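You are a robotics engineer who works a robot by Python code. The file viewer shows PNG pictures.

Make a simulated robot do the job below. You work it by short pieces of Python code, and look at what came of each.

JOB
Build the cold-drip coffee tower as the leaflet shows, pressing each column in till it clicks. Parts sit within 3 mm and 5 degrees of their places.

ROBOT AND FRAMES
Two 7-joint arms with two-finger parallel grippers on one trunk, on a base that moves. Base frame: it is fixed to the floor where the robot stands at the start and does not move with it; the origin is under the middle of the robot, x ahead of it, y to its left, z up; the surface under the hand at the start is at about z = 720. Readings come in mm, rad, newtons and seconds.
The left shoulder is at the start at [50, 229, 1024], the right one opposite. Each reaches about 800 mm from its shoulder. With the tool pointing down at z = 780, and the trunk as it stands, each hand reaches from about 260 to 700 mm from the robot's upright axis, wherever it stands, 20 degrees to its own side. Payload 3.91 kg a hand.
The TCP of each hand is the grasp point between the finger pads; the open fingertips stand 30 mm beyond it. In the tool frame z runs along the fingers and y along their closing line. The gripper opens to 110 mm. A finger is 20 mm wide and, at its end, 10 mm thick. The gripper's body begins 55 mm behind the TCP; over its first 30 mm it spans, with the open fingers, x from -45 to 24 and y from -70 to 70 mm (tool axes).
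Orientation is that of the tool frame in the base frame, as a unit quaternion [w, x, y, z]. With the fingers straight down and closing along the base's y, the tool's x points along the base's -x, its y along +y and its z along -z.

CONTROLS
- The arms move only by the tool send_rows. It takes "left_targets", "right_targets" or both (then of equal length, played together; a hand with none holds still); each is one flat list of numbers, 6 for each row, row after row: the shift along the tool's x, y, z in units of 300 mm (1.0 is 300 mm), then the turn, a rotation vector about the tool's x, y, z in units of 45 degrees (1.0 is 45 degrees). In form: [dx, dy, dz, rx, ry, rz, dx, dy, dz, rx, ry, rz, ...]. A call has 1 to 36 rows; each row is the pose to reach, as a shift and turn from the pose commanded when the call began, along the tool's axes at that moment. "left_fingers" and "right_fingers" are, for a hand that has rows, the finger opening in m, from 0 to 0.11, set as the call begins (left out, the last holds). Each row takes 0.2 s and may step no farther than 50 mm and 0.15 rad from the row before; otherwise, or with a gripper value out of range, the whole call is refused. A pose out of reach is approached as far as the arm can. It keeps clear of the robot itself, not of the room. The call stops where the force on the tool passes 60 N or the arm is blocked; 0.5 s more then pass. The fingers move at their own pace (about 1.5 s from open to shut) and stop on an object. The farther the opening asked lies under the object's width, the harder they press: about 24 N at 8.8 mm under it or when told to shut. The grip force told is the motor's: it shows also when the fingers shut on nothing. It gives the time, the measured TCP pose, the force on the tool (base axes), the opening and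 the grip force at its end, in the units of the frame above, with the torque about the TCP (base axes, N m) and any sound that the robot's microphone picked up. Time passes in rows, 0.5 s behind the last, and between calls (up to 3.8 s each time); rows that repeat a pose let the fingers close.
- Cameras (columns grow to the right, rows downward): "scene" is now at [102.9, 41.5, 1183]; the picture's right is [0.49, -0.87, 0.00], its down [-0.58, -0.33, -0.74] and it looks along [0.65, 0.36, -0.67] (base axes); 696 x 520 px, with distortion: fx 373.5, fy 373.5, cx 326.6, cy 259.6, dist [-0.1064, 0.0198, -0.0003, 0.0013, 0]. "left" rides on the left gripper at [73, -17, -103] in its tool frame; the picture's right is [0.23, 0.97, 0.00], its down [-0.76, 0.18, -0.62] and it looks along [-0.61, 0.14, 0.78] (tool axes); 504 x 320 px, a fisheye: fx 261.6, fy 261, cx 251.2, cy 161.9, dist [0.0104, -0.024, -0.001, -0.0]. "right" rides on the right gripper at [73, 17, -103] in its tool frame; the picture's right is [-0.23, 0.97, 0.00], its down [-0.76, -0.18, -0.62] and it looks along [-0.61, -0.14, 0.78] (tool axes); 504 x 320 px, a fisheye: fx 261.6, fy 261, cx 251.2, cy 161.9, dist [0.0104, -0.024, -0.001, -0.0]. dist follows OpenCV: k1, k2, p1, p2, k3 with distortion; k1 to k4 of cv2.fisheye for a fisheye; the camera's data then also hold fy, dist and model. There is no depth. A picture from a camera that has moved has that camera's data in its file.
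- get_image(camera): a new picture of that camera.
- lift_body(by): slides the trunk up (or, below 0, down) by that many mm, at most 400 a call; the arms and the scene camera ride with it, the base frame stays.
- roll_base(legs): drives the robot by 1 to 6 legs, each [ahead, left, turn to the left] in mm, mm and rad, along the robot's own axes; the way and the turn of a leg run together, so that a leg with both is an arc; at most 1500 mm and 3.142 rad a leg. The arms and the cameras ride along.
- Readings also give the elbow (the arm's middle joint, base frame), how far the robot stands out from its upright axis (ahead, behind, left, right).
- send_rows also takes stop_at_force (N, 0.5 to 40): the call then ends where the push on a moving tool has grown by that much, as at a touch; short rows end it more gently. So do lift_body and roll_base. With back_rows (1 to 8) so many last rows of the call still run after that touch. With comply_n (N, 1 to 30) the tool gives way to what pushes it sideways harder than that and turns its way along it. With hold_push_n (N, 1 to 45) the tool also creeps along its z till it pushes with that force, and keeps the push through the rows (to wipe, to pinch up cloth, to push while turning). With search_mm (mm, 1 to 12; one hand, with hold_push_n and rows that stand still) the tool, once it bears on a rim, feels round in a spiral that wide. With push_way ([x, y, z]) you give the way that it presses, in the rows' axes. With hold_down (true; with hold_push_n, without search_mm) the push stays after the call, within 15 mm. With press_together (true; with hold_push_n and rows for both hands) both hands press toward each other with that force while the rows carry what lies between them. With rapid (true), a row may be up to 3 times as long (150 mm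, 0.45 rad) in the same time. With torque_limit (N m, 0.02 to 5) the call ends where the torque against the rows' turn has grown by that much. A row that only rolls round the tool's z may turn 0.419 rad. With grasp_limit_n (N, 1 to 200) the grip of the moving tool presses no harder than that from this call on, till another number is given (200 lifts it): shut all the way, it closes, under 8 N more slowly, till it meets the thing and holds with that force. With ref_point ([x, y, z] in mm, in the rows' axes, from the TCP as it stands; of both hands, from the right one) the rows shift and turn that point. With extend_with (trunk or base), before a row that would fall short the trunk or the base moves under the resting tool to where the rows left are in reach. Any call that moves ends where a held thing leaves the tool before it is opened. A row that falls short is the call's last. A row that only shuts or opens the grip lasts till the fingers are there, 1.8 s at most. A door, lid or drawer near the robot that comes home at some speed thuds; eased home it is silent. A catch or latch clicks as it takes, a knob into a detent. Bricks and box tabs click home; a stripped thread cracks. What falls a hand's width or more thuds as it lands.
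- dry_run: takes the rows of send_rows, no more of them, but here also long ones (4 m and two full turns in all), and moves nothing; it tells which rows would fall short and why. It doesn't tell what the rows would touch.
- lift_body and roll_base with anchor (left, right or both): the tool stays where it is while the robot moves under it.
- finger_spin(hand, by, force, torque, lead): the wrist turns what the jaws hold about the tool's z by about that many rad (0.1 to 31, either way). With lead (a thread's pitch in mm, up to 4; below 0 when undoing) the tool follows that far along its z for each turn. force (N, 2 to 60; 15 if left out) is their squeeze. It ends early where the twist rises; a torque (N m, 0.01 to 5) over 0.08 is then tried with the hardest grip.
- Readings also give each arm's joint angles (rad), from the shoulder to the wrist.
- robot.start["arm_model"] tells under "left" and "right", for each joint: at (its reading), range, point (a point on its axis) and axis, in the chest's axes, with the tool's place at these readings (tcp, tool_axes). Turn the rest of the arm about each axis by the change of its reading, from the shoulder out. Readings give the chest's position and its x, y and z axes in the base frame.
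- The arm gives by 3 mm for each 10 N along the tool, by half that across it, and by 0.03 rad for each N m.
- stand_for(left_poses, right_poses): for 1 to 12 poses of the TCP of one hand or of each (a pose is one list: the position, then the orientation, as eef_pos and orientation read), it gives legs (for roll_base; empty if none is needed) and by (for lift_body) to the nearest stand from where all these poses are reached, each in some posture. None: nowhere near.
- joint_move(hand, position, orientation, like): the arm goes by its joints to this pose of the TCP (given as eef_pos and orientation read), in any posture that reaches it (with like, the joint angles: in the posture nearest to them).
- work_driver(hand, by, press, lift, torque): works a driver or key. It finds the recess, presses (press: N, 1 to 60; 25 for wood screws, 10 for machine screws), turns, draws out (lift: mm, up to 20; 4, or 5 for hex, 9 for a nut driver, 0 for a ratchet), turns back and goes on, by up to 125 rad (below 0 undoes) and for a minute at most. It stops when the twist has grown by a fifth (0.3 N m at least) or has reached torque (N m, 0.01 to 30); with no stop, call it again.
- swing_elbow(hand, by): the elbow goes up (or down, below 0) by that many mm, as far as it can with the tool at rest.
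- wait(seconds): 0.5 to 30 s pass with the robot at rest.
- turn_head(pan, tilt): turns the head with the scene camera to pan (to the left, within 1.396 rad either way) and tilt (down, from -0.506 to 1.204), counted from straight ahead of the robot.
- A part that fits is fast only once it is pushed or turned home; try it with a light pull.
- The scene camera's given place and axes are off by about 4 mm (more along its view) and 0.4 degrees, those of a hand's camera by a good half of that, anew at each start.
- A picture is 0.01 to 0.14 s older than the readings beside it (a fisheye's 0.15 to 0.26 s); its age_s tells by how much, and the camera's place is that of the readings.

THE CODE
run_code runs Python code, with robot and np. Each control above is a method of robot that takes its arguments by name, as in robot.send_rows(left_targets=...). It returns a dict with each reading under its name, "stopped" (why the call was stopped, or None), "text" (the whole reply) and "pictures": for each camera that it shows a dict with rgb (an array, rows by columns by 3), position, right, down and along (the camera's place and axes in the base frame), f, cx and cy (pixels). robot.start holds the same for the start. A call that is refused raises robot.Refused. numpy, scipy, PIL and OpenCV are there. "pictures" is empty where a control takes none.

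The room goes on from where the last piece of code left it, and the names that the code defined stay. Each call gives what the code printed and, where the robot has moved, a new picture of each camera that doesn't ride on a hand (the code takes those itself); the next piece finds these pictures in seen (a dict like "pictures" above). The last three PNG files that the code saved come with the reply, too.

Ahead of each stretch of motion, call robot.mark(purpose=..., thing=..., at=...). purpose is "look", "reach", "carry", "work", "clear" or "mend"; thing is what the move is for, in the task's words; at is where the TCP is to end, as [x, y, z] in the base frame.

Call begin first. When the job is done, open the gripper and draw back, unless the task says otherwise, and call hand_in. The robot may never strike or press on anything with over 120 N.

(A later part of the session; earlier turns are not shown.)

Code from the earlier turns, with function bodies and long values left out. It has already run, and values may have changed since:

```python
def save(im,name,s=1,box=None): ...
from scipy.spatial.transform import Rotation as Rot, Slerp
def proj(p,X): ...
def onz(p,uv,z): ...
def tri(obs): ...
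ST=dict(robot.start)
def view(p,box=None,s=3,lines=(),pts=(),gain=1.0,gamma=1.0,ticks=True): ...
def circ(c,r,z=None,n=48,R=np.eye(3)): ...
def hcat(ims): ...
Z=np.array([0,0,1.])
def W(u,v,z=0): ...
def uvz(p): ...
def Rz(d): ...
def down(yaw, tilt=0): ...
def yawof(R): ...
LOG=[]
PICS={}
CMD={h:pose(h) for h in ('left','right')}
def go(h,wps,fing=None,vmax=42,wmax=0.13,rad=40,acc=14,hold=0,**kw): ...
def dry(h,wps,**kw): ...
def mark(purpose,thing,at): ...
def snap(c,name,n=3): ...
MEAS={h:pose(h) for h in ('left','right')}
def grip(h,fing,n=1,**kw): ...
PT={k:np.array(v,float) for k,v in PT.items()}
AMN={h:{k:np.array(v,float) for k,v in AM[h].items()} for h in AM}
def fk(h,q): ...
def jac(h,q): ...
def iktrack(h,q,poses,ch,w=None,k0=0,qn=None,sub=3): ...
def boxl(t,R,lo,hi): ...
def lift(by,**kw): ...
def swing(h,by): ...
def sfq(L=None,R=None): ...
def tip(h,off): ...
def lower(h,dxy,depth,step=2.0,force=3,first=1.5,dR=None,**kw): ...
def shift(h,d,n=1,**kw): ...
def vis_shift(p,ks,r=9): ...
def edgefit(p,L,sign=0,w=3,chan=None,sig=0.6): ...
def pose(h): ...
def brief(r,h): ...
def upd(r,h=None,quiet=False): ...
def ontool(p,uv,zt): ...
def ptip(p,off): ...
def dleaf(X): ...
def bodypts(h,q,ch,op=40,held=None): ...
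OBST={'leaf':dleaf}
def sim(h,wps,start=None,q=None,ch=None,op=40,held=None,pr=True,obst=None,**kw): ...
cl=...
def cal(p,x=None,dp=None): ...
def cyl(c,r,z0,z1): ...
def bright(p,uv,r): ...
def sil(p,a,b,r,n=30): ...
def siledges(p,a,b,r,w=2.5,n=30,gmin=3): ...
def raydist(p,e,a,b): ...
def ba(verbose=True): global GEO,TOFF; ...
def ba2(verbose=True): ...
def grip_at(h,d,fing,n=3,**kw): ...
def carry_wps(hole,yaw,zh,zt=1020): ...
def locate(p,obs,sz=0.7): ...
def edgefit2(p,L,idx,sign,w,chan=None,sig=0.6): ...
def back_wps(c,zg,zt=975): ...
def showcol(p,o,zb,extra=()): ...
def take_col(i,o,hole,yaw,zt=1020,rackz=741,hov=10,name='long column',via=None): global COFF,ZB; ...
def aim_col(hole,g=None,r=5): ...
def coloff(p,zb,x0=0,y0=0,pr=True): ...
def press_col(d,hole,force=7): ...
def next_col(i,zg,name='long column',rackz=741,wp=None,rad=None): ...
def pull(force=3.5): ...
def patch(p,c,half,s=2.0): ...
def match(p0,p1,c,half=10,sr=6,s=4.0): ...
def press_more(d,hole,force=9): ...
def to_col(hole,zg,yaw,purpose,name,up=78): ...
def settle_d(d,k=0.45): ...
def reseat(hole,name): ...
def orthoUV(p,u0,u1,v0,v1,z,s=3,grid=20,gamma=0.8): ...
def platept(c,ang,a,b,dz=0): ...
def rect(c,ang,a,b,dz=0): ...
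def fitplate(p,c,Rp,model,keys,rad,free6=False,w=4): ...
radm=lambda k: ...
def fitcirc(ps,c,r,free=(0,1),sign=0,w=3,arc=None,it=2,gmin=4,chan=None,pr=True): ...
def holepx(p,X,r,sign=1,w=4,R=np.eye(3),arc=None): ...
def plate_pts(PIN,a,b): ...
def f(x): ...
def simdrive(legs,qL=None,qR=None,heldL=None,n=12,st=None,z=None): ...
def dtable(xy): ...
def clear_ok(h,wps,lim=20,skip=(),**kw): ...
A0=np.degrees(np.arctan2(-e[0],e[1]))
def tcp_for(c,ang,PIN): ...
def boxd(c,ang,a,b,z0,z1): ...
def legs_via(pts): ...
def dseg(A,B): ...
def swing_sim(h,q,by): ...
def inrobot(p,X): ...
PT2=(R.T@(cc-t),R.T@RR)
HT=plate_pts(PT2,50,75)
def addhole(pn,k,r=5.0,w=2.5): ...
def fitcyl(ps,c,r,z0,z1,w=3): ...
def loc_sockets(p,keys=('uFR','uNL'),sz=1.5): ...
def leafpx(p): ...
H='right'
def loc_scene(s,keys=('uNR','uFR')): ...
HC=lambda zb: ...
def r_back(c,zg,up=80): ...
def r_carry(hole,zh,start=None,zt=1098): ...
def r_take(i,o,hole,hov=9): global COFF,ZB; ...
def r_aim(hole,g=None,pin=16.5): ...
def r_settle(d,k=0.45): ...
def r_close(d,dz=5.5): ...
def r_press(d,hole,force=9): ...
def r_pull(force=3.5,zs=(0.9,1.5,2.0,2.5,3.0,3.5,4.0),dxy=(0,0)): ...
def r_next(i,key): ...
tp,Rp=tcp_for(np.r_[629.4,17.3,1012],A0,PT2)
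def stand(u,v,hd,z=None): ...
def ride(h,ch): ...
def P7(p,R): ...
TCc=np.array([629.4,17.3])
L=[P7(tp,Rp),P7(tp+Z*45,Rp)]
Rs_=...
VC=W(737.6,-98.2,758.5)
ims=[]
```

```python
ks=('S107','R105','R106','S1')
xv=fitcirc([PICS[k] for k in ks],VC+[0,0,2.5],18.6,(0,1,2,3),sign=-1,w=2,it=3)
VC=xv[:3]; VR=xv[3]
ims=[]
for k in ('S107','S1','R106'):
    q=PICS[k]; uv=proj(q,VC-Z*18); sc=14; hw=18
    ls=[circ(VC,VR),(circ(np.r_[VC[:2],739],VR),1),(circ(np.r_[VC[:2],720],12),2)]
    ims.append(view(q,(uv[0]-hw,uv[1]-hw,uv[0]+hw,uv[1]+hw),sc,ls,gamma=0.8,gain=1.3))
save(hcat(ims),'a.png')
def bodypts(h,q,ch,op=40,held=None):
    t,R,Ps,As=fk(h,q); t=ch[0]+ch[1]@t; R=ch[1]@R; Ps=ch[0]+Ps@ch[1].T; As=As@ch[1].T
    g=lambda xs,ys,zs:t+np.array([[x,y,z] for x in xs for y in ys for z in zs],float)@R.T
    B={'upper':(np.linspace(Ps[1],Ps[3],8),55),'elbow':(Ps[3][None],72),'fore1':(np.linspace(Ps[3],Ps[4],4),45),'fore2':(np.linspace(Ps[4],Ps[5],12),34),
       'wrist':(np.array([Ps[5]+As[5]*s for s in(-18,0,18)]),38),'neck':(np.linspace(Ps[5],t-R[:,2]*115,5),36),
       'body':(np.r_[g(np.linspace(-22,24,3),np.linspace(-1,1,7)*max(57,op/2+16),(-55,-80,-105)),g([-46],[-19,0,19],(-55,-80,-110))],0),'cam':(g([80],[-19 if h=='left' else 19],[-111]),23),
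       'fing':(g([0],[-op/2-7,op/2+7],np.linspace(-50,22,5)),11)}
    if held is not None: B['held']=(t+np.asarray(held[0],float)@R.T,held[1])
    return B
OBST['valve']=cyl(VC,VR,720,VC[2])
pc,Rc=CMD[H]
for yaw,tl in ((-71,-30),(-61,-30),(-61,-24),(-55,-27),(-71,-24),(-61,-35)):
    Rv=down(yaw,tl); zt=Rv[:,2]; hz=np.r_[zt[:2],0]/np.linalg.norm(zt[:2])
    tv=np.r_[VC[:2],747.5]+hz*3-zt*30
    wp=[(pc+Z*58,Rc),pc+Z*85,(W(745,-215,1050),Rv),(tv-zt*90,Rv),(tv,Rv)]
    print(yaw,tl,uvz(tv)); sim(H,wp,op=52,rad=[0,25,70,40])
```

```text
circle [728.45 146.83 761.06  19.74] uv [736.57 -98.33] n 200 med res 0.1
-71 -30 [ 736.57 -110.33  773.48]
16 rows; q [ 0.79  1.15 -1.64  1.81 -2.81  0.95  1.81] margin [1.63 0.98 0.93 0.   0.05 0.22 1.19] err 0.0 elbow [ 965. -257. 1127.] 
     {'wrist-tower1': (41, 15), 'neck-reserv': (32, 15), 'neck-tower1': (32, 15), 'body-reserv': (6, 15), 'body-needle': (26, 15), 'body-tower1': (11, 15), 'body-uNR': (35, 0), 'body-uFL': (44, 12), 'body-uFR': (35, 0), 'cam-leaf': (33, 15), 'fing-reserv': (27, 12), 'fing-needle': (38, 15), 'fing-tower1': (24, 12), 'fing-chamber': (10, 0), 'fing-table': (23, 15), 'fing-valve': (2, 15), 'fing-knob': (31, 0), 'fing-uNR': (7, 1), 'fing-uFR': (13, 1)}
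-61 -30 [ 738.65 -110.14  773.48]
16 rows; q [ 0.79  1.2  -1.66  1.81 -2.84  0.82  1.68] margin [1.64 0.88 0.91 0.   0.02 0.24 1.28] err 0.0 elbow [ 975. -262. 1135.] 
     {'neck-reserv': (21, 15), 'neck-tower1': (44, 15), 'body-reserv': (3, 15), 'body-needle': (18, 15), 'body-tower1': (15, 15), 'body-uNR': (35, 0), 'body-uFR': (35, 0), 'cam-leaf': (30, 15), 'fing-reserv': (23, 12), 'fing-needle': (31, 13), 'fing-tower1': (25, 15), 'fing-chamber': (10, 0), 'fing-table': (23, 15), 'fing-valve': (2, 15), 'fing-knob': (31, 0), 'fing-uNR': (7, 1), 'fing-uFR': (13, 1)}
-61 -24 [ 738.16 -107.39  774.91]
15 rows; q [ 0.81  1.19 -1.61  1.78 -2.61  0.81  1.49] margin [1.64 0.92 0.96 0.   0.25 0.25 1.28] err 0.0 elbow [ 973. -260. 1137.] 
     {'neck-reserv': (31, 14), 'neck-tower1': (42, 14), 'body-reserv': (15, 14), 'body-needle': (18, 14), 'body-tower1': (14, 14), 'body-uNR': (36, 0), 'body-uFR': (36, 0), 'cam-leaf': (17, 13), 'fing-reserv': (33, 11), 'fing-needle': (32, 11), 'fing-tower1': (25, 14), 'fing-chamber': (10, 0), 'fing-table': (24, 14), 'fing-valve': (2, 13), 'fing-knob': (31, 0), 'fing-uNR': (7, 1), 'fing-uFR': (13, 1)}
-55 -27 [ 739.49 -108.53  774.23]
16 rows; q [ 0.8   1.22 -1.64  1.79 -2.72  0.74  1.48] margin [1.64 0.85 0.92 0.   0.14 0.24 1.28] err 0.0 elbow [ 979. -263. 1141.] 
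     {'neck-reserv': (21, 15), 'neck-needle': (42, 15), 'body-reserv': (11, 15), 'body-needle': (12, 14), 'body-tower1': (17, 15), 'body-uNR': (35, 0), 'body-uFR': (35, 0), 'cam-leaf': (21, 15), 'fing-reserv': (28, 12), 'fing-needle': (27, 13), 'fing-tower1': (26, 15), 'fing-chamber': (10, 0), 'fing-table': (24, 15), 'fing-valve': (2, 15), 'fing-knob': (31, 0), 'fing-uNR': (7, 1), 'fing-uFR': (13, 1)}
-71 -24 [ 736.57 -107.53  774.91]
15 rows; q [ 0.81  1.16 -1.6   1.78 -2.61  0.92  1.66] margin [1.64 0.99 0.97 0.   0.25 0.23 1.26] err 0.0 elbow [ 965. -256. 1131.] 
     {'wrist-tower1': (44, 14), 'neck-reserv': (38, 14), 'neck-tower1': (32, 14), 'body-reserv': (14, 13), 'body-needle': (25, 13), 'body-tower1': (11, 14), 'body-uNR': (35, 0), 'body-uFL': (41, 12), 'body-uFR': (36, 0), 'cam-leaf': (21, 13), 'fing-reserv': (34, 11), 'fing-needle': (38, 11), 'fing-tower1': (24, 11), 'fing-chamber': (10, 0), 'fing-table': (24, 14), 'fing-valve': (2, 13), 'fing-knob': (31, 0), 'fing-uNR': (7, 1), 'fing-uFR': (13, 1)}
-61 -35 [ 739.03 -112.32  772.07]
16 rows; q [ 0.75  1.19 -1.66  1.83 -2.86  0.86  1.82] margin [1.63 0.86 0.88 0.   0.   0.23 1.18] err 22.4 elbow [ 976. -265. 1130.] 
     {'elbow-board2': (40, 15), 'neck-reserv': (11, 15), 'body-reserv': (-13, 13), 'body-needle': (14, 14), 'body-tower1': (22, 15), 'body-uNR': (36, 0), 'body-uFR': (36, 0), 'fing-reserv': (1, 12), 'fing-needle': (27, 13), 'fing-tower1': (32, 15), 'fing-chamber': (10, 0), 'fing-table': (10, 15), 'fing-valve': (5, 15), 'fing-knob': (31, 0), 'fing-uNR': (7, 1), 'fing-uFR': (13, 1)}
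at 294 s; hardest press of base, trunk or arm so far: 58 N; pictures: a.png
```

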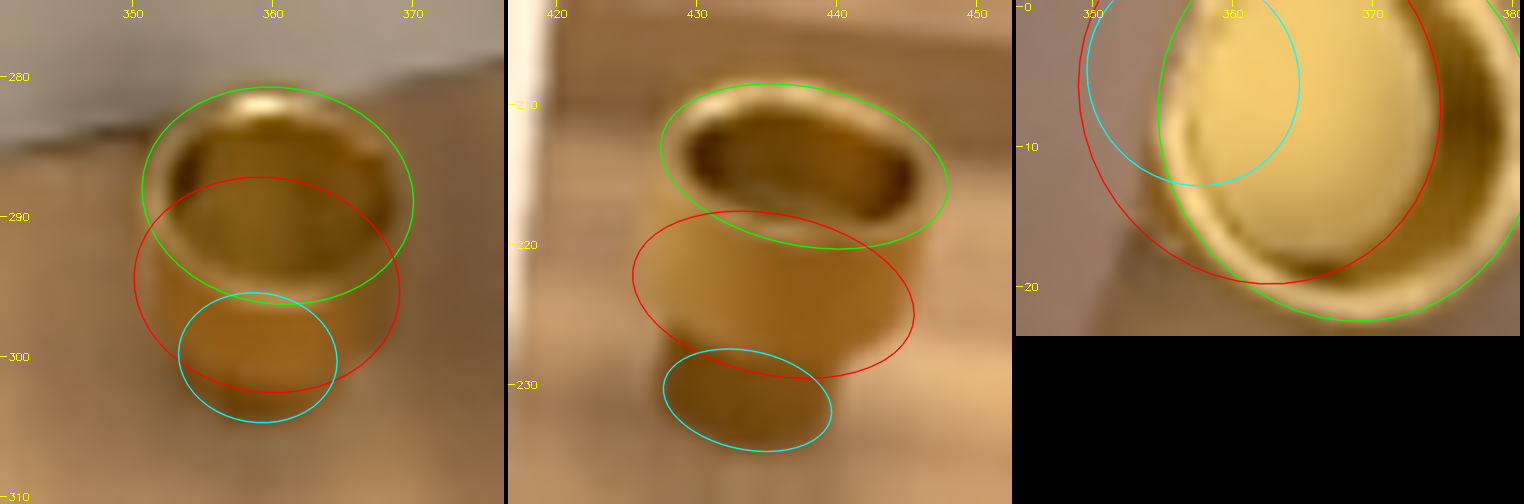

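```python
RC=W(826,-192,850); NC=W(827.4,-134,837)
ims=[]
for k in ('S107','R100','R107','S1','R102'):
    q=PICS[k]; uv=proj(q,RC-Z*45); sc=5; hw=55
    print(k,uv)
    if not (0<uv[0]<q['rgb'].shape[1] and 0<uv[1]<q['rgb'].shape[0]): continue
    ls=[circ(RC,28),(circ(np.r_[RC[:2],760],28),1),(circ(NC,7.5),2)]
    ims.append(view(q,(uv[0]-hw,uv[1]-hw,uv[0]+hw,uv[1]+hw),sc,ls,gamma=0.7))
save(hcat(ims[:2]),'a.png'); save(hcat(ims[2:]),'b.png')
def handpts(t,R,op):
    g=lambda xs,ys,zs:t+np.array([[x,y,z] for x in xs for y in ys for z in zs],float)@R.T
    return {'neck':(g([0],[0],np.linspace(-115,-175,4)),38),'wrist':(g([0],[0],[-178]),50),
       'body':(np.r_[g(np.linspace(-22,24,3),np.linspace(-1,1,9)*57,(-55,-70,-85,-102)),g([-46],[-19,0,19],(-55,-80,-110))],0),'cam':(g([80],[19],[-111]),23),'brk':(g([40,60],[12],[-108]),10),
       'fing':(g([0],[-op/2-7,op/2+7],np.linspace(-50,22,5)),11)}
res=[]
for yaw in range(-180,180,5):
  for tl in range(-30,31,3):
    Rv=down(yaw,tl); zt=Rv[:,2]; tv=np.r_[VC[:2],747.5]-zt*30
    for nm,dirv in (('ax',-zt),('vert',Z)):
        best=(1e9,)
        T=[handpts(tv+dirv*s,Rv,52) for s in np.arange(0,270,15)]
        for k in T[0]:
            X=np.concatenate([t[k][0] for t in T])
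            for on in ('leaf','reserv','needle','tower1'):
                best=min(best,(OBST[on](X).min()-T[0][k][1],k,on))
        res.append((round(best[0],1),yaw,tl,nm,best[1:]))
res.sort(reverse=True)
for r_ in res[:25]: print(r_)
print([r_ for r_ in res if r_[2]==0][:6])
print([r_ for r_ in res if r_[1]<0][:10])
```

```text
S107 [420.03 309.66]
R100 [153.45 181.19]
R107 [390.66  66.76]
S1 [486.25 176.98]
R102 [484.84  21.24]
(np.float64(21.3), -120, 30, 'ax', ('body', 'needle'))
(np.float64(19.4), -115, 30, 'ax', ('body', 'leaf'))
(np.float64(17.7), -125, 27, 'ax', ('body', 'needle'))
(np.float64(17.1), -125, 30, 'ax', ('body', 'needle'))
(np.float64(16.7), -120, 27, 'ax', ('wrist', 'leaf'))
(np.float64(16.0), -155, 21, 'ax', ('body', 'needle'))
(np.float64(15.2), -155, 18, 'ax', ('cam', 'needle'))
(np.float64(14.2), 130, 15, 'vert', ('body', 'needle'))
(np.float64(14.2), 130, 15, 'ax', ('body', 'needle'))
(np.float64(14.2), 120, 21, 'vert', ('body', 'tower1'))
(np.float64(14.2), 120, 21, 'ax', ('body', 'tower1'))
(np.float64(13.7), 130, 12, 'ax', ('body', 'tower1'))
(np.float64(13.7), 125, 15, 'vert', ('body', 'tower1'))
(np.float64(13.7), 125, 15, 'ax', ('body', 'tower1'))
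(np.float64(13.6), 135, 12, 'ax', ('cam', 'reserv'))
(np.float64(13.3), 135, 9, 'ax', ('body', 'tower1'))
(np.float64(13.3), 120, 18, 'vert', ('body', 'tower1'))
(np.float64(13.3), 120, 18, 'ax', ('body', 'tower1'))
(np.float64(13.1), -160, 24, 'ax', ('body', 'reserv'))
(np.float64(13.0), 145, 6, 'ax', ('cam', 'reserv'))
(np.float64(12.8), 130, 12, 'vert', ('body', 'leaf'))
(np.float64(12.8), 125, 18, 'vert', ('body', 'needle'))
(np.float64(12.8), 125, 18, 'ax', ('body', 'needle'))
(np.float64(12.7), 140, 6, 'ax', ('body', 'tower1'))
(np.float64(12.6), 115, 21, 'vert', ('body', 'tower1'))
[(np.float64(-5.6), 175, 0, 'vert', ('wrist', 'leaf')), (np.float64(-5.6), 175, 0, 'ax', ('wrist', 'leaf')), (np.float64(-5.6), 170, 0, 'vert', ('wrist', 'leaf')), (np.float64(-5.6), 170, 0, 'ax', ('wrist', 'leaf')), (np.float64(-5.6), 165, 0, 'vert', ('wrist', 'leaf')), (np.float64(-5.6), 165, 0, 'ax', ('wrist', 'leaf'))]
[(np.float64(21.3), -120, 30, 'ax', ('body', 'needle')), (np.float64(19.4), -115, 30, 'ax', ('body', 'leaf')), (np.float64(17.7), -125, 27, 'ax', ('body', 'needle')), (np.float64(17.1), -125, 30, 'ax', ('body', 'needle')), (np.float64(16.7), -120, 27, 'ax', ('wrist', 'leaf')), (np.float64(16.0), -155, 21, 'ax', ('body', 'needle')), (np.float64(15.2), -155, 18, 'ax', ('cam', 'needle')), (np.float64(13.1), -160, 24, 'ax', ('body', 'reserv')), (np.float64(12.6), -130, 30, 'ax', ('body', 'needle')), (np.float64(12.6), -150, 21, 'ax', ('body', 'needle'))]
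at 294 s; hardest press of base, trunk or arm so far: 58 N; pictures: a.png, b.png
```

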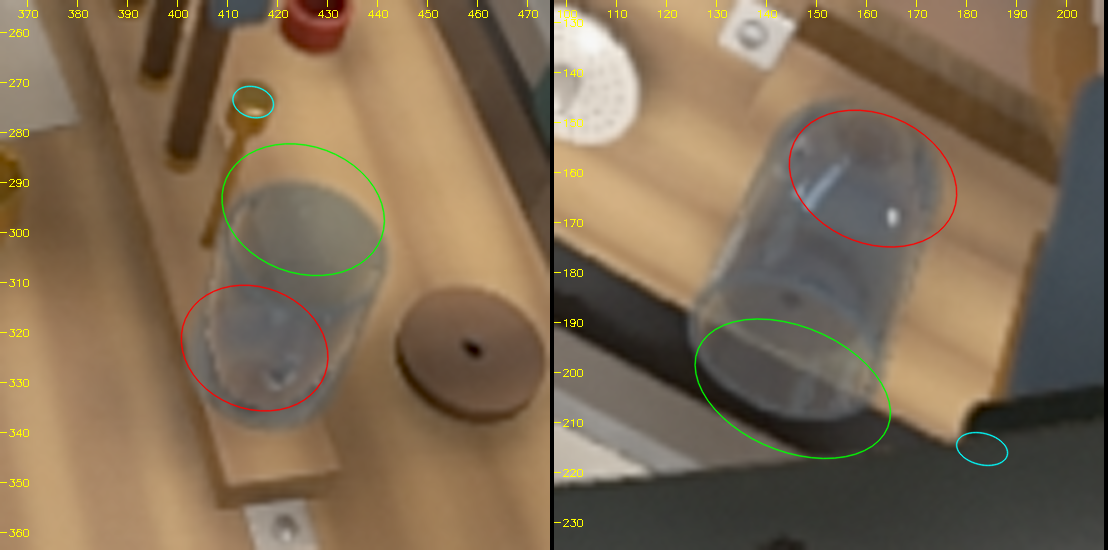

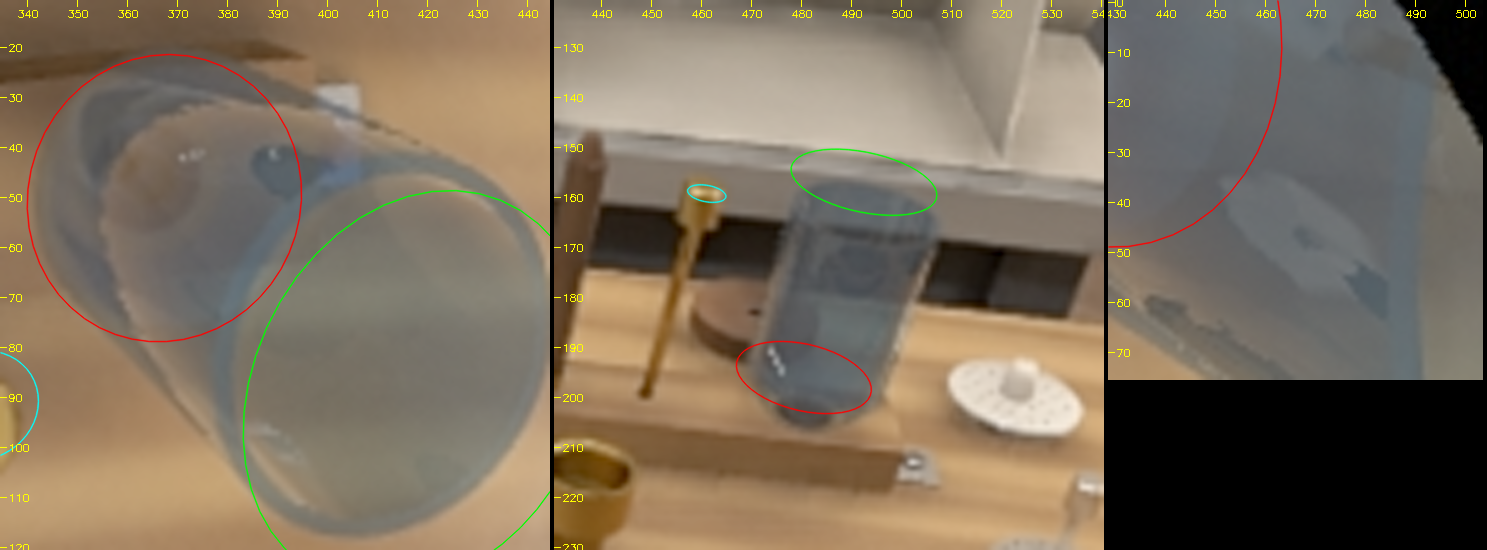

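```python
X=tri([(PICS['S107'],(425.8,302.8)),(PICS['R107'],(412,78.5)),(PICS['R100'],(142.5,195.5)),(PICS['S1'],(493,162.5))]); print(X)
X=X[0] if isinstance(X,tuple) else X
xr=fitcirc([PICS['S107'],PICS['R107']],X,28,(0,1,2,3),sign=0,w=2,it=3,arc=(70,290))
RC=xr[:3]; RRAD=xr[3]
xn=fitcirc([PICS['S107'],PICS['R107']],NC,7.5,(0,1,2,3),sign=-1,w=3,it=3); NC=xn[:3]
ims=[]
for k in ('S107','R100','R107','S1'):
    q=PICS[k]; uv=proj(q,RC-Z*45); sc=5; hw=70 if k=='R107' else 50
    ls=[circ(RC,RRAD),(circ(np.r_[RC[:2],760],RRAD),1),(circ(NC,xn[3]),2),(circ(np.r_[RC[:2],741],11),3)]
    ims.append(view(q,(uv[0]-hw-10,uv[1]-hw,uv[0]+hw,uv[1]+hw),sc,ls,gamma=0.7))
save(hcat(ims[:2]),'a.png'); save(hcat(ims[2:]),'b.png')
OBST['reserv']=cyl(RC,RRAD+0.5,741,RC[2]+0.5); OBST['needle']=cyl(NC,8.5,741,NC[2]+0.5)
OBST['rackbar']=boxd(W(826,0),19,22,240,720,741)
res=[]
for yaw in range(-180,180,5):
  for tl in range(-39,40,3):
    Rv=down(yaw,tl); zt=Rv[:,2]; tv=np.r_[VC[:2],747.5]-zt*30
    for nm,dirv in (('ax',-zt),):
        best=(1e9,)
        T=[handpts(tv+dirv*s,Rv,52) for s in np.arange(0,270,15)]
        for k in T[0]:
            X=np.concatenate([t[k][0] for t in T])
            for on in ('leaf','reserv','needle','tower1','rackbar'):
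                best=min(best,(OBST[on](X).min()-T[0][k][1],k,on))
        res.append((float(round(best[0],1)),yaw,tl,nm,best[1:]))
res.sort(reverse=True)
for r_ in res[:25]: print(r_)
print([r_ for r_ in res if r_[2]<0][:8])
```

```text
(array([847.82,  83.43, 835.28]), [array([-0. , -0.6]), array([ 4.3, -1.1]), array([1.4, 0. ]), array([-0.2,  0.7])])
circle [847.19  82.39 833.82  29.28] uv [ 827.85 -197.91] n 62 med res 0.19
circle [820.7  143.41 834.43   7.12] uv [ 822.68 -131.6 ] n 97 med res 0.16
(28.1, -105, 39, 'ax', ('body', 'needle'))
(23.4, -110, 39, 'ax', ('body', 'needle'))
(22.6, -110, 36, 'ax', ('body', 'needle'))
(20.7, -115, 33, 'ax', ('body', 'needle'))
(20.2, -110, 33, 'ax', ('body', 'leaf'))
(19.8, -115, 36, 'ax', ('body', 'needle'))
(19.6, -115, 39, 'ax', ('body', 'needle'))
(19.5, -105, 36, 'ax', ('body', 'leaf'))
(19.4, -115, 30, 'ax', ('body', 'leaf'))
(18.4, 150, 9, 'ax', ('cam', 'reserv'))
(17.5, -100, 39, 'ax', ('body', 'leaf'))
(17.4, 140, 12, 'ax', ('body', 'tower1'))
(17.3, 155, 9, 'ax', ('cam', 'reserv'))
(17.3, -120, 36, 'ax', ('body', 'needle'))
(17.1, 145, 9, 'ax', ('body', 'tower1'))
(17.0, 165, 9, 'ax', ('cam', 'reserv'))
(17.0, 160, 9, 'ax', ('cam', 'reserv'))
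(16.9, -155, 18, 'ax', ('wrist', 'leaf'))
(16.8, -120, 39, 'ax', ('body', 'needle'))
(16.4, -120, 33, 'ax', ('body', 'needle'))
(16.4, -120, 27, 'ax', ('body', 'needle'))
(16.1, -120, 30, 'ax', ('body', 'needle'))
(15.3, 135, 12, 'ax', ('body', 'tower1'))
(15.2, -155, 21, 'ax', ('body', 'needle'))
(15.1, 170, 9, 'ax', ('wrist', 'leaf'))
[(13.4, -60, -24, 'ax', ('body', 'needle')), (13.3, -60, -27, 'ax', ('body', 'needle')), (13.3, -65, -27, 'ax', ('body', 'tower1')), (12.9, -65, -24, 'ax', ('body', 'tower1')), (12.4, -65, -21, 'ax', ('body', 'tower1')), (11.7, -60, -21, 'ax', ('cam', 'leaf')), (11.6, -70, -27, 'ax', ('body', 'tower1')), (11.5, -70, -21, 'ax', ('body', 'tower1'))]
at 294 s; hardest press of base, trunk or arm so far: 58 N; pictures: a.png, b.png
```

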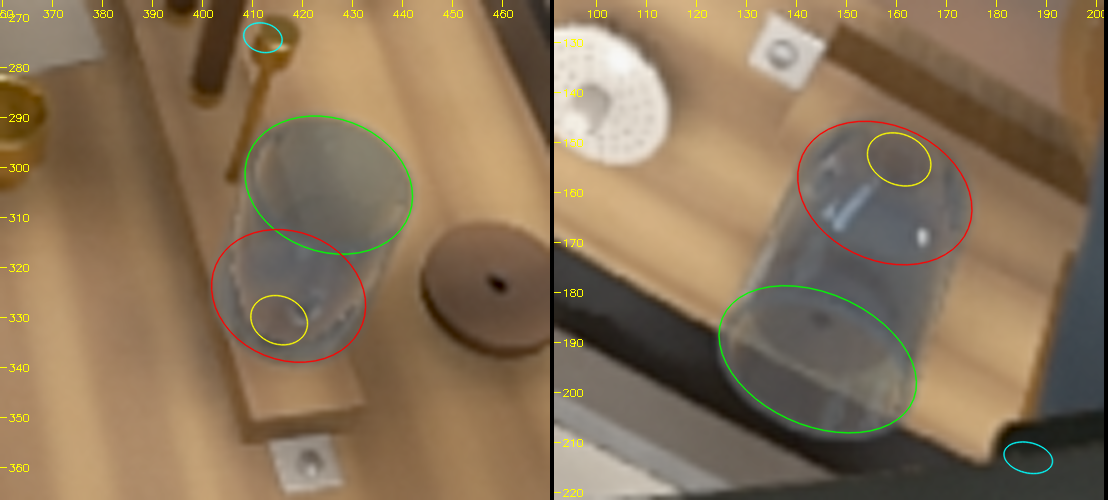

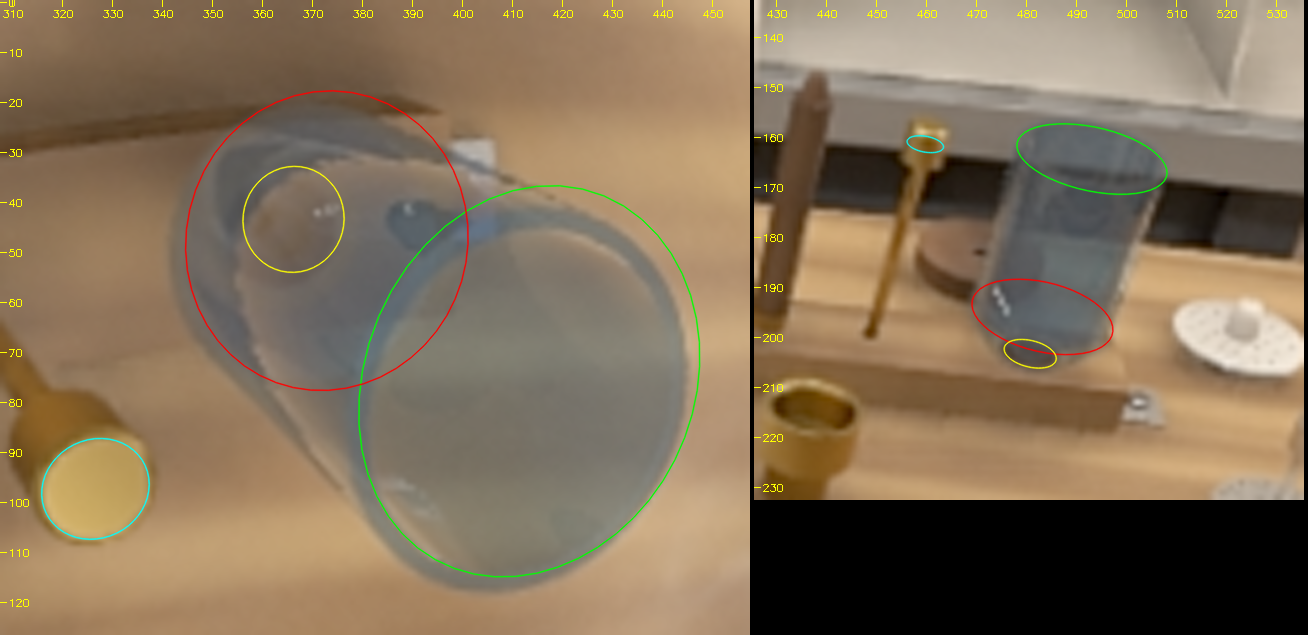

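```python
X=tri([(PICS['S107'],(414.9,273.7)),(PICS['R107'],(326.5,97.5)),(PICS['S1'],(460.3,158.3))]); print(uvz(X[0]),X[1])
NC=X[0]; OBST['needle']=cyl(NC,8,741,NC[2]+0.5)
RC=W(827,-197,835); OBST['reserv']=cyl(RC,29,741,836)
def vpose(yaw,tl,c=None,ztip=749.5):
    Rv=down(yaw,tl); zt=Rv[:,2]; hz=np.r_[zt[:2],0]/np.linalg.norm(zt[:2]); c=VC if c is None else c
    return np.r_[c[:2],ztip]+hz*3.5-zt*30,Rv
for yaw,tl in ((-112,33),(-116,30),(-120,27),(-155,18),(-150,20)):
    tv,Rv=vpose(yaw,tl); zt=Rv[:,2]
    wp=[(pc+Z*58,Rc),pc+Z*88,W(800,-130,1060),(tv-zt*170,Rv),(tv,Rv)]
    print(yaw,tl,uvz(tv)); e,q=sim(H,wp,op=54,rad=[0,25,80,50],obst=('leaf','reserv','needle','tower1','rackbar','board2'))
    tt,Rt=vpose(-95,tl,TCc,1012+9.5)
    wp2=[(tv+Z*12,Rv),(tv-zt*170,Rv),W(810,-130,1100),(tt+Z*50,Rt),(tt,Rt)]
    sim(H,wp2,start=e,q=q,op=38,rad=[8,50,80,25],obst=('leaf','reserv','needle','tower1','rackbar','board2'))
```

```text
[ 826.06 -132.12  838.48] [array([-0.6, -1. ]), array([ 2.1, -2.3]), array([0. , 0.4])]
-112 33 [744.99 -88.64 774.66]
18 rows; q [ 0.79  0.96 -1.31  0.94 -1.13  1.27  0.98] margin [1.66 1.06 1.26 0.24 1.09 0.26 1.28] err 0.0 elbow [ 918. -240. 1098.] 
     {'fore2-leaf': (40, 15), 'wrist-leaf': (19, 16), 'neck-leaf': (38, 14), 'body-leaf': (17, 11), 'body-needle': (25, 16), 'fing-leaf': (13, 9), 'fing-needle': (37, 17), 'fing-tower1': (33, 17), 'fing-rackbar': (33, 17)}
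18 rows; q [ 1.23  1.04 -1.19  1.72 -1.15  1.64  1.66] margin [1.66 1.11 1.26 0.77 1.71 0.19 1.3 ] err 0.0 elbow [ 918. -212. 1178.] 
     {'fore2-leaf': (36, 1), 'wrist-leaf': (14, 1), 'neck-leaf': (34, 1), 'body-leaf': (17, 5), 'body-needle': (26, 0), 'fing-leaf': (15, 7), 'fing-tower1': (39, 0), 'fing-rackbar': (41, 0)}
-116 30 [744.7  -90.19 775.48]
18 rows; q [ 0.79  1.02 -1.34  1.05 -1.15  1.17  1.09] margin [1.65 1.05 1.22 0.24 1.09 0.26 1.28] err 0.0 elbow [ 931. -243. 1107.] 
     {'fore2-leaf': (35, 16), 'wrist-leaf': (14, 16), 'neck-leaf': (33, 14), 'body-leaf': (17, 11), 'body-needle': (22, 16), 'fing-leaf': (12, 10), 'fing-needle': (34, 14), 'fing-tower1': (35, 17), 'fing-rackbar': (35, 17)}
17 rows; q [ 1.24  1.04 -1.19  1.76 -1.19  1.64  1.69] margin [1.65 1.09 1.22 0.74 1.67 0.22 1.27] err 0.0 elbow [ 918. -212. 1180.] 
     {'fore2-leaf': (32, 0), 'wrist-leaf': (10, 0), 'neck-leaf': (29, 1), 'body-leaf': (16, 3), 'body-needle': (22, 0), 'fing-leaf': (18, 6), 'fing-needle': (42, 0), 'fing-tower1': (40, 0), 'fing-rackbar': (43, 0)}
-120 27 [744.2  -91.69 776.23]
17 rows; q [ 0.8   1.06 -1.37  1.15 -1.18  1.09  1.22] margin [1.66 1.03 1.19 0.24 1.09 0.27 1.27] err 0.0 elbow [ 941. -246. 1114.] 
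     {'fore2-leaf': (29, 15), 'wrist-leaf': (8, 15), 'neck-leaf': (27, 13), 'body-leaf': (13, 11), 'body-needle': (20, 15), 'fing-leaf': (9, 9), 'fing-needle': (32, 15), 'fing-tower1': (37, 16), 'fing-rackbar': (37, 16)}
17 rows; q [ 1.25  1.04 -1.19  1.79 -1.24  1.64  1.72] margin [1.64 1.06 1.2  0.7  1.62 0.24 1.24] err 0.0 elbow [ 917. -211. 1181.] 
     {'fore2-leaf': (26, 0), 'wrist-leaf': (5, 0), 'neck-leaf': (23, 1), 'body-leaf': (12, 3), 'body-needle': (21, 0), 'fing-leaf': (18, 6), 'fing-needle': (40, 2), 'fing-tower1': (41, 0), 'fing-rackbar': (44, 0)}
-155 18 [742.31 -97.72 778.03]
20 rows; q [ 0.83  1.2  -1.5   1.47 -1.47  0.73  2.12] margin [1.65 0.93 1.06 0.24 1.09 0.26 0.86] err 0.0 elbow [ 972. -257. 1142.] 
     {'fore2-leaf': (30, 18), 'wrist-leaf': (24, 18), 'neck-leaf': (28, 18), 'neck-needle': (36, 19), 'body-leaf': (21, 14), 'body-reserv': (30, 19), 'body-needle': (26, 19), 'cam-needle': (14, 19), 'fing-leaf': (26, 12), 'fing-needle': (39, 15)}
17 rows; q [ 1.25  1.03 -1.17  1.89 -1.38  1.67  1.83] margin [1.63 0.93 1.07 0.58 1.39 0.25 0.85] err 0.0 elbow [ 913. -209. 1182.] 
     {'fore2-leaf': (28, 0), 'wrist-leaf': (23, 0), 'neck-leaf': (25, 1), 'neck-needle': (42, 0), 'body-leaf': (21, 4), 'body-reserv': (32, 0), 'body-needle': (29, 0), 'cam-needle': (19, 0), 'fing-leaf': (33, 6), 'fing-needle': (42, 3)}
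-150 20 [743.2  -97.04 777.69]
20 rows; q [ 0.83  1.19 -1.5   1.43 -1.37  0.75  1.95] margin [1.65 0.94 1.07 0.24 1.09 0.26 1.04] err 0.0 elbow [ 971. -257. 1140.] 
     {'fore2-leaf': (31, 18), 'wrist-leaf': (21, 18), 'neck-leaf': (29, 16), 'neck-needle': (35, 19), 'body-leaf': (24, 14), 'body-reserv': (31, 19), 'body-needle': (19, 19), 'cam-needle': (21, 19), 'fing-leaf': (25, 12), 'fing-needle': (33, 15)}
17 rows; q [ 1.25  1.03 -1.17  1.87 -1.35  1.66  1.8 ] margin [1.63 0.94 1.07 0.61 1.48 0.26 1.03] err 0.0 elbow [ 914. -210. 1182.] 
     {'fore2-leaf': (29, 0), 'wrist-leaf': (20, 0), 'neck-leaf': (26, 1), 'neck-needle': (40, 0), 'body-leaf': (24, 4), 'body-reserv': (32, 0), 'body-needle': (22, 0), 'cam-needle': (25, 0), 'fing-leaf': (32, 6), 'fing-needle': (38, 3)}
at 294 s; hardest press of base, trunk or arm so far: 58 N; pictures: none, as the robot has not moved
```

```python
VY,VT=-150,21
tv,Rv=vpose(VY,VT,ztip=748.5); zt=Rv[:,2]
pc,Rc=CMD[H]
wp=[(pc+Z*58,Rc),pc+Z*88,W(805,-140,1065),(tv-zt*180,Rv),(tv-zt*42,Rv)]
rads=[0,25,80,50]
assert clear_ok(H,wp,15,skip=('fing-uFR','fing-uNR','fing-chamber','fing-valve'),op=54,rad=rads)
mark('clear','short column',MEAS[H][0]+Z*80)
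grip(H,27); assert ST['right_opening']>22
mark('reach','valve',tv)
r=go(H,wp,fing=54,rad=rads,hold=1); assert not r['stopped']
p=snap('right','R110'); s=snap('scene','S110')
ls=[circ(VC,19),(circ(np.r_[VC[:2],740],19),1),(circ(np.r_[VC[:2],720],12),2)]
save(view(p,(100,0,400,220),4,ls,gamma=0.7),'a.png'); save(view(s,(240,100,520,350),4.5,[],gamma=0.7),'b.png')
```

```text
dry 19 every row is in reach
   clearance [('body-needle', (22, 18)), ('body-leaf', (25, 14)), ('fing-knob', (31, 0)), ('fing-leaf', (31, 12))] joint margin [1.65 0.91 1.08 0.24 1.09 0.26 1.08]
clock: 294.6 | force: [-0.3, 0.5, -0.1] | mean force: [-0.33, 0.17, -0.61] | torque: [0.01, 0.0, 0.0] | opening: 27.1 | finger_force: 0.0 | joint angles: [1.155, 1.087, -1.307, 2.262, -1.787, 1.607, 1.695] | elbow [ 930. -219. 1169.] | chest z 1229.3
   TCP [672.94 -20.36 985.17] uvz [ 629.65 -238.34  985.17] lean [0.02 0.13] yaw -71.0 meas-cmd [-0.11  0.2   0.35] [ 0.01  0.01 -0.  ]
clock: 298.9 | force: [-0.8, 0.4, -0.4] | torque: [-0.01, -0.03, 0.01] | opening: 54.2 | finger_force: 0.1 | joint angles: [0.88, 1.293, -1.494, 1.506, -1.318, 0.801, 1.913] | elbow [ 989. -264. 1166.] | chest z 1229.2
   TCP [745.99 158.87 815.41] uvz [757.08 -92.65 815.41] lean [-17.75 -10.2 ] yaw -149.9 meas-cmd [-1.77  0.89 -0.31] [ 0.1  -0.01  0.09]
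at 299 s; hardest press of base, trunk or arm so far: 58 N; pictures: scene, a.png, b.png
```

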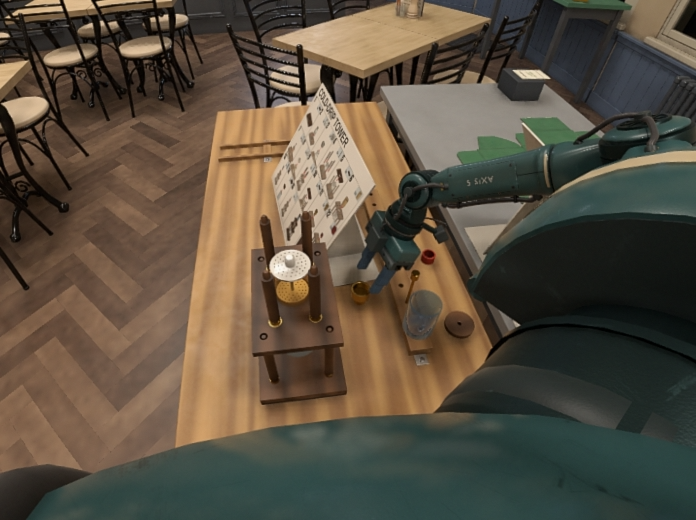

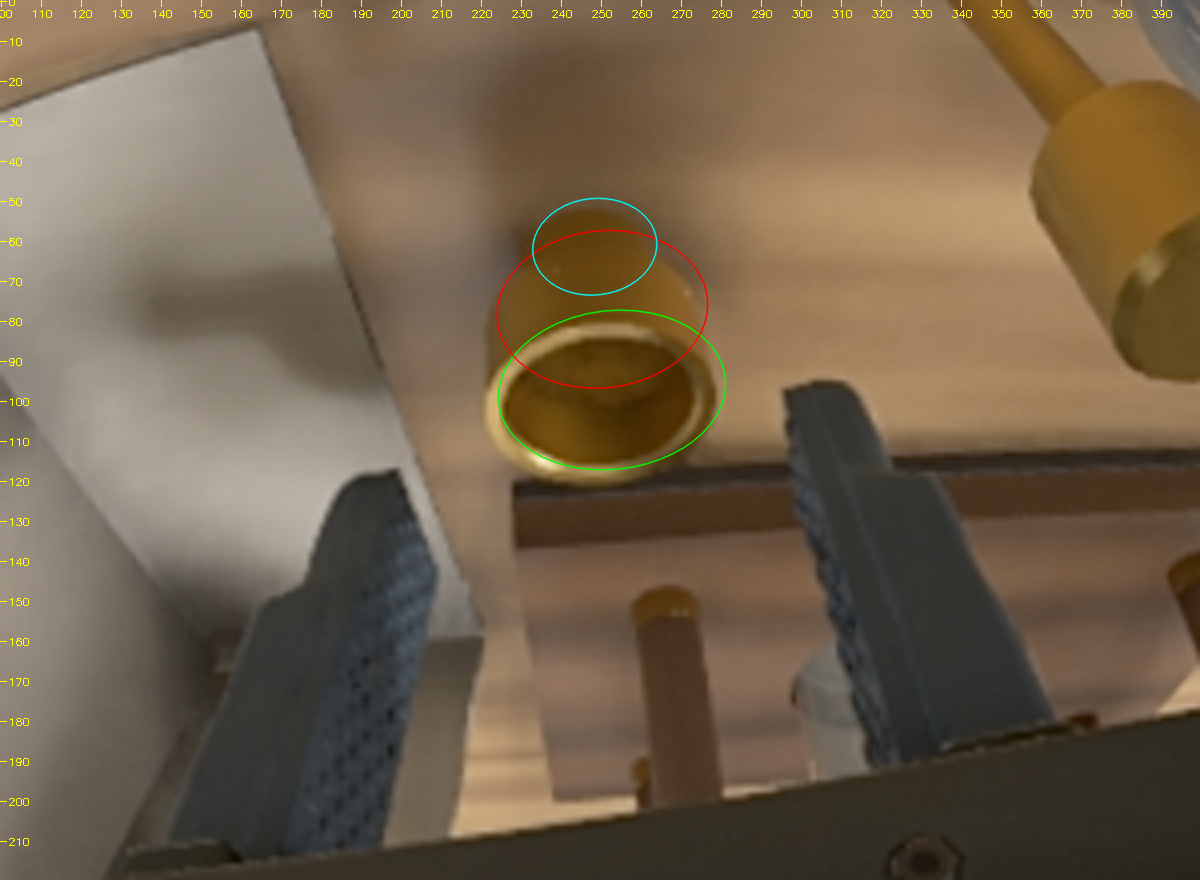

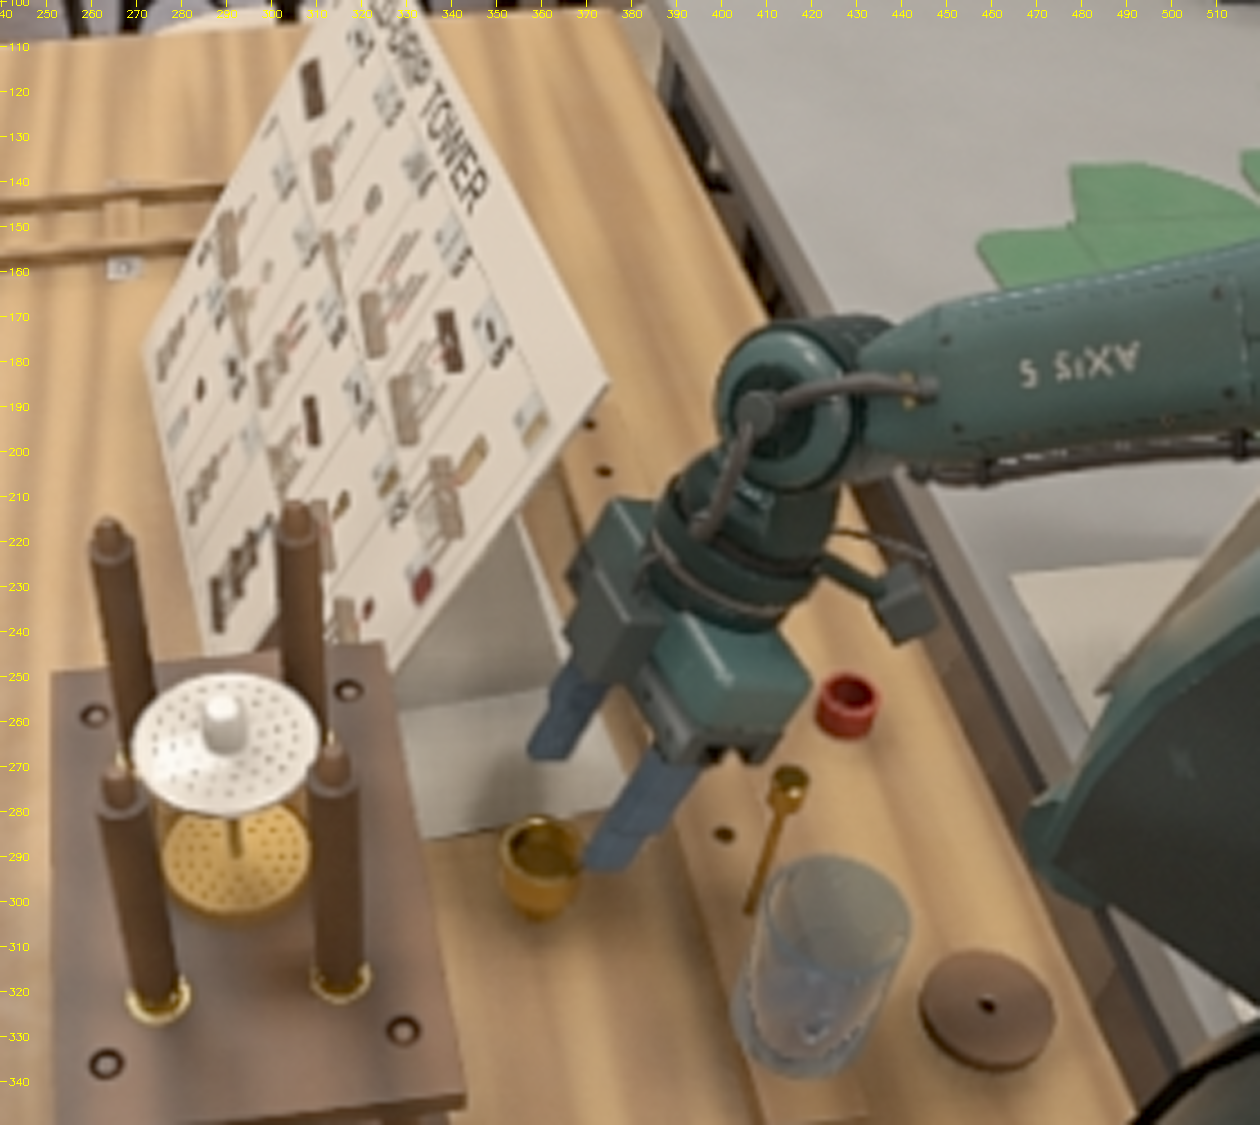

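```python
c0=onz(p,(250,100.5),761)
xo=fitcirc([p],c0,19.2,(0,1,3),sign=-1,w=2,it=3)
xi=fitcirc([p],xo[:3],15.5,(0,1,3),sign=1,w=2.5,it=3)
xs=fitcirc([p],np.r_[xi[:2],720],12,(0,1),sign=-1,chan=(0.5,0.3,-1.2),arc=(-70,70),w=3,it=3,gmin=1)
xb=fitcirc([p],np.r_[xi[:2],740],19,(2,),sign=-1,chan=(0.5,0.3,-1.2),arc=[(-85,-45),(45,85)],w=3,it=3,gmin=1)
ls=[circ(xi[:3],xi[3]),circ(xi[:3],19),(circ(xb[:3],19),1),(circ(np.r_[xi[:2],720],12),2)]
save(hcat([view(p,(210,40,290,130),8,ls,gamma=0.7),view(p,(210,40,290,130),8,[],gain=1.7)]),'a.png')
print(p['tcp'][0]-MEAS[H][0])
```

```text
circle [725.29 148.76 761.    18.43] uv [734.21 -95.48] n 59 med res 0.28
circle [725.91 148.1  761.    15.85] uv [734.58 -96.3 ] n 72 med res 0.11
circle [725.72 148.04 720.    12.  ] uv [734.38 -96.3 ] n 28 med res 0.1
circle [725.91 148.1  742.04  19.  ] uv [734.58 -96.3 ] n 16 med res 0.1
[-0.61 -0.73 -0.49]
at 299 s; hardest press of base, trunk or arm so far: 58 N; pictures: a.png
```

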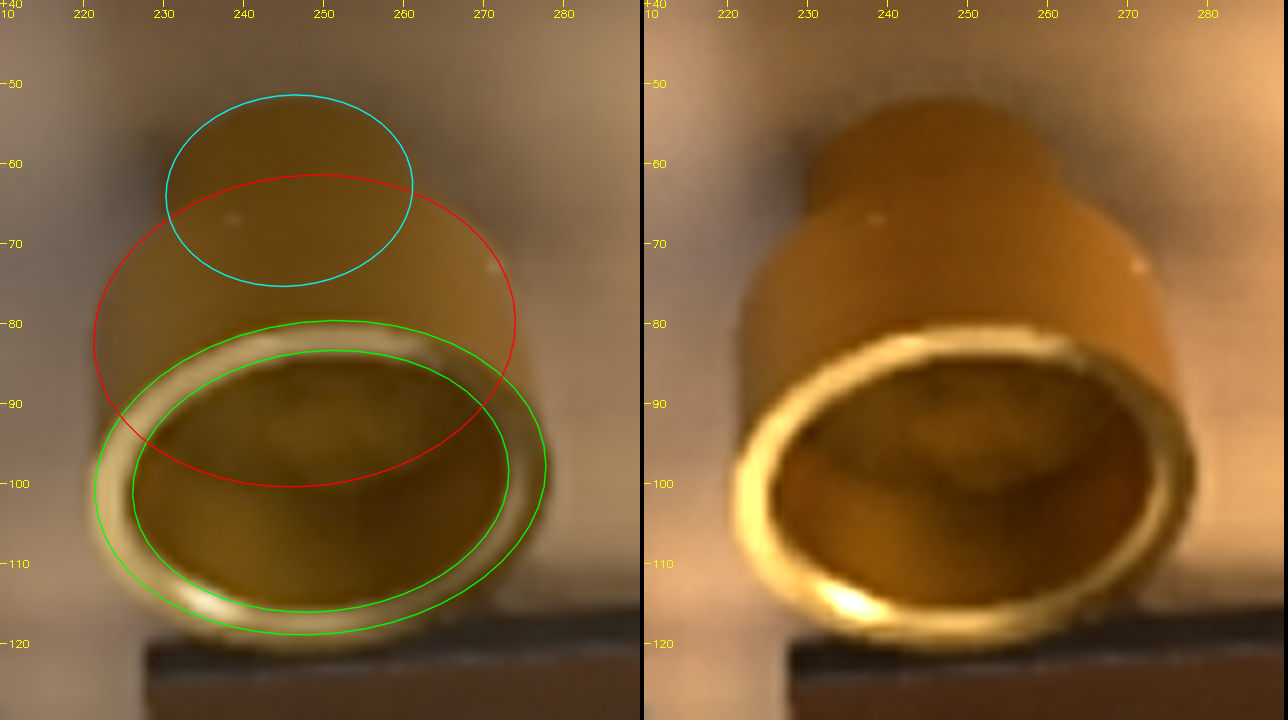

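```python
VCp=np.array([725.85,148.1,761])
tv,_=vpose(VY,VT,VCp,749.5); tv=tv-Rv@[0,-0.7,0]
e=MEAS[H][0]-LOG[-1]['cmd'][1][0]
tg=CMD[H][0]+(tv-p['tcp'][0])+0.45*e; print(tg)
r=go(H,[(tg,Rv)],vmax=14,acc=7,hold=1); assert not r['stopped']
p=snap('right','R111')
def fitvalve(p,c):
    xi=fitcirc([p],c,15.85,(0,1),sign=1,w=4,it=3)
    xi=fitcirc([p],xi[:3],15.85,(0,1,2),sign=1,w=2,it=2)
    return xi
xi=fitvalve(p,VCp); t,R=p['tcp']; print('tool',R.T@(xi[:3]-t),'wanted',Rv.T@(VCp-tv))
ls=[circ(xi[:3],xi[3]),(circ(xi[:3]-Z*19.5,19.3),1),(circ(xi[:3]-Z*41,12),2)]
save(view(p,(170,40,330,170),6,ls,gamma=0.7),'a.png')
```

```text
[733.17 151.8  778.01]
clock: 300.2 | force: [0.1, 0.1, 1.3] | torque: [-0.01, -0.01, -0.01] | opening: 54.2 | finger_force: 0.0 | joint angles: [0.833, 1.194, -1.506, 1.415, -1.325, 0.742, 1.902] | elbow [ 969. -254. 1142.] | chest z 1229.2
   TCP [732.48 151.58 777.41] uvz [741.92 -95.15 777.41] lean [-17.79 -10.37] yaw -149.8 meas-cmd [-0.69 -0.23 -0.61] [-0.06  0.04  0.15]
circle [727.41 147.56 761.    15.85] uv [735.82 -97.3 ] n 71 med res 0.29
circle [726.36 146.94 760.05  15.85] uv [734.63 -97.55] n 68 med res 0.2
tool [-0.14  0.41 19.3 ] wanted [-0.85 -0.7  18.01]
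at 300 s; hardest press of base, trunk or arm so far: 58 N; pictures: scene, a.png
```

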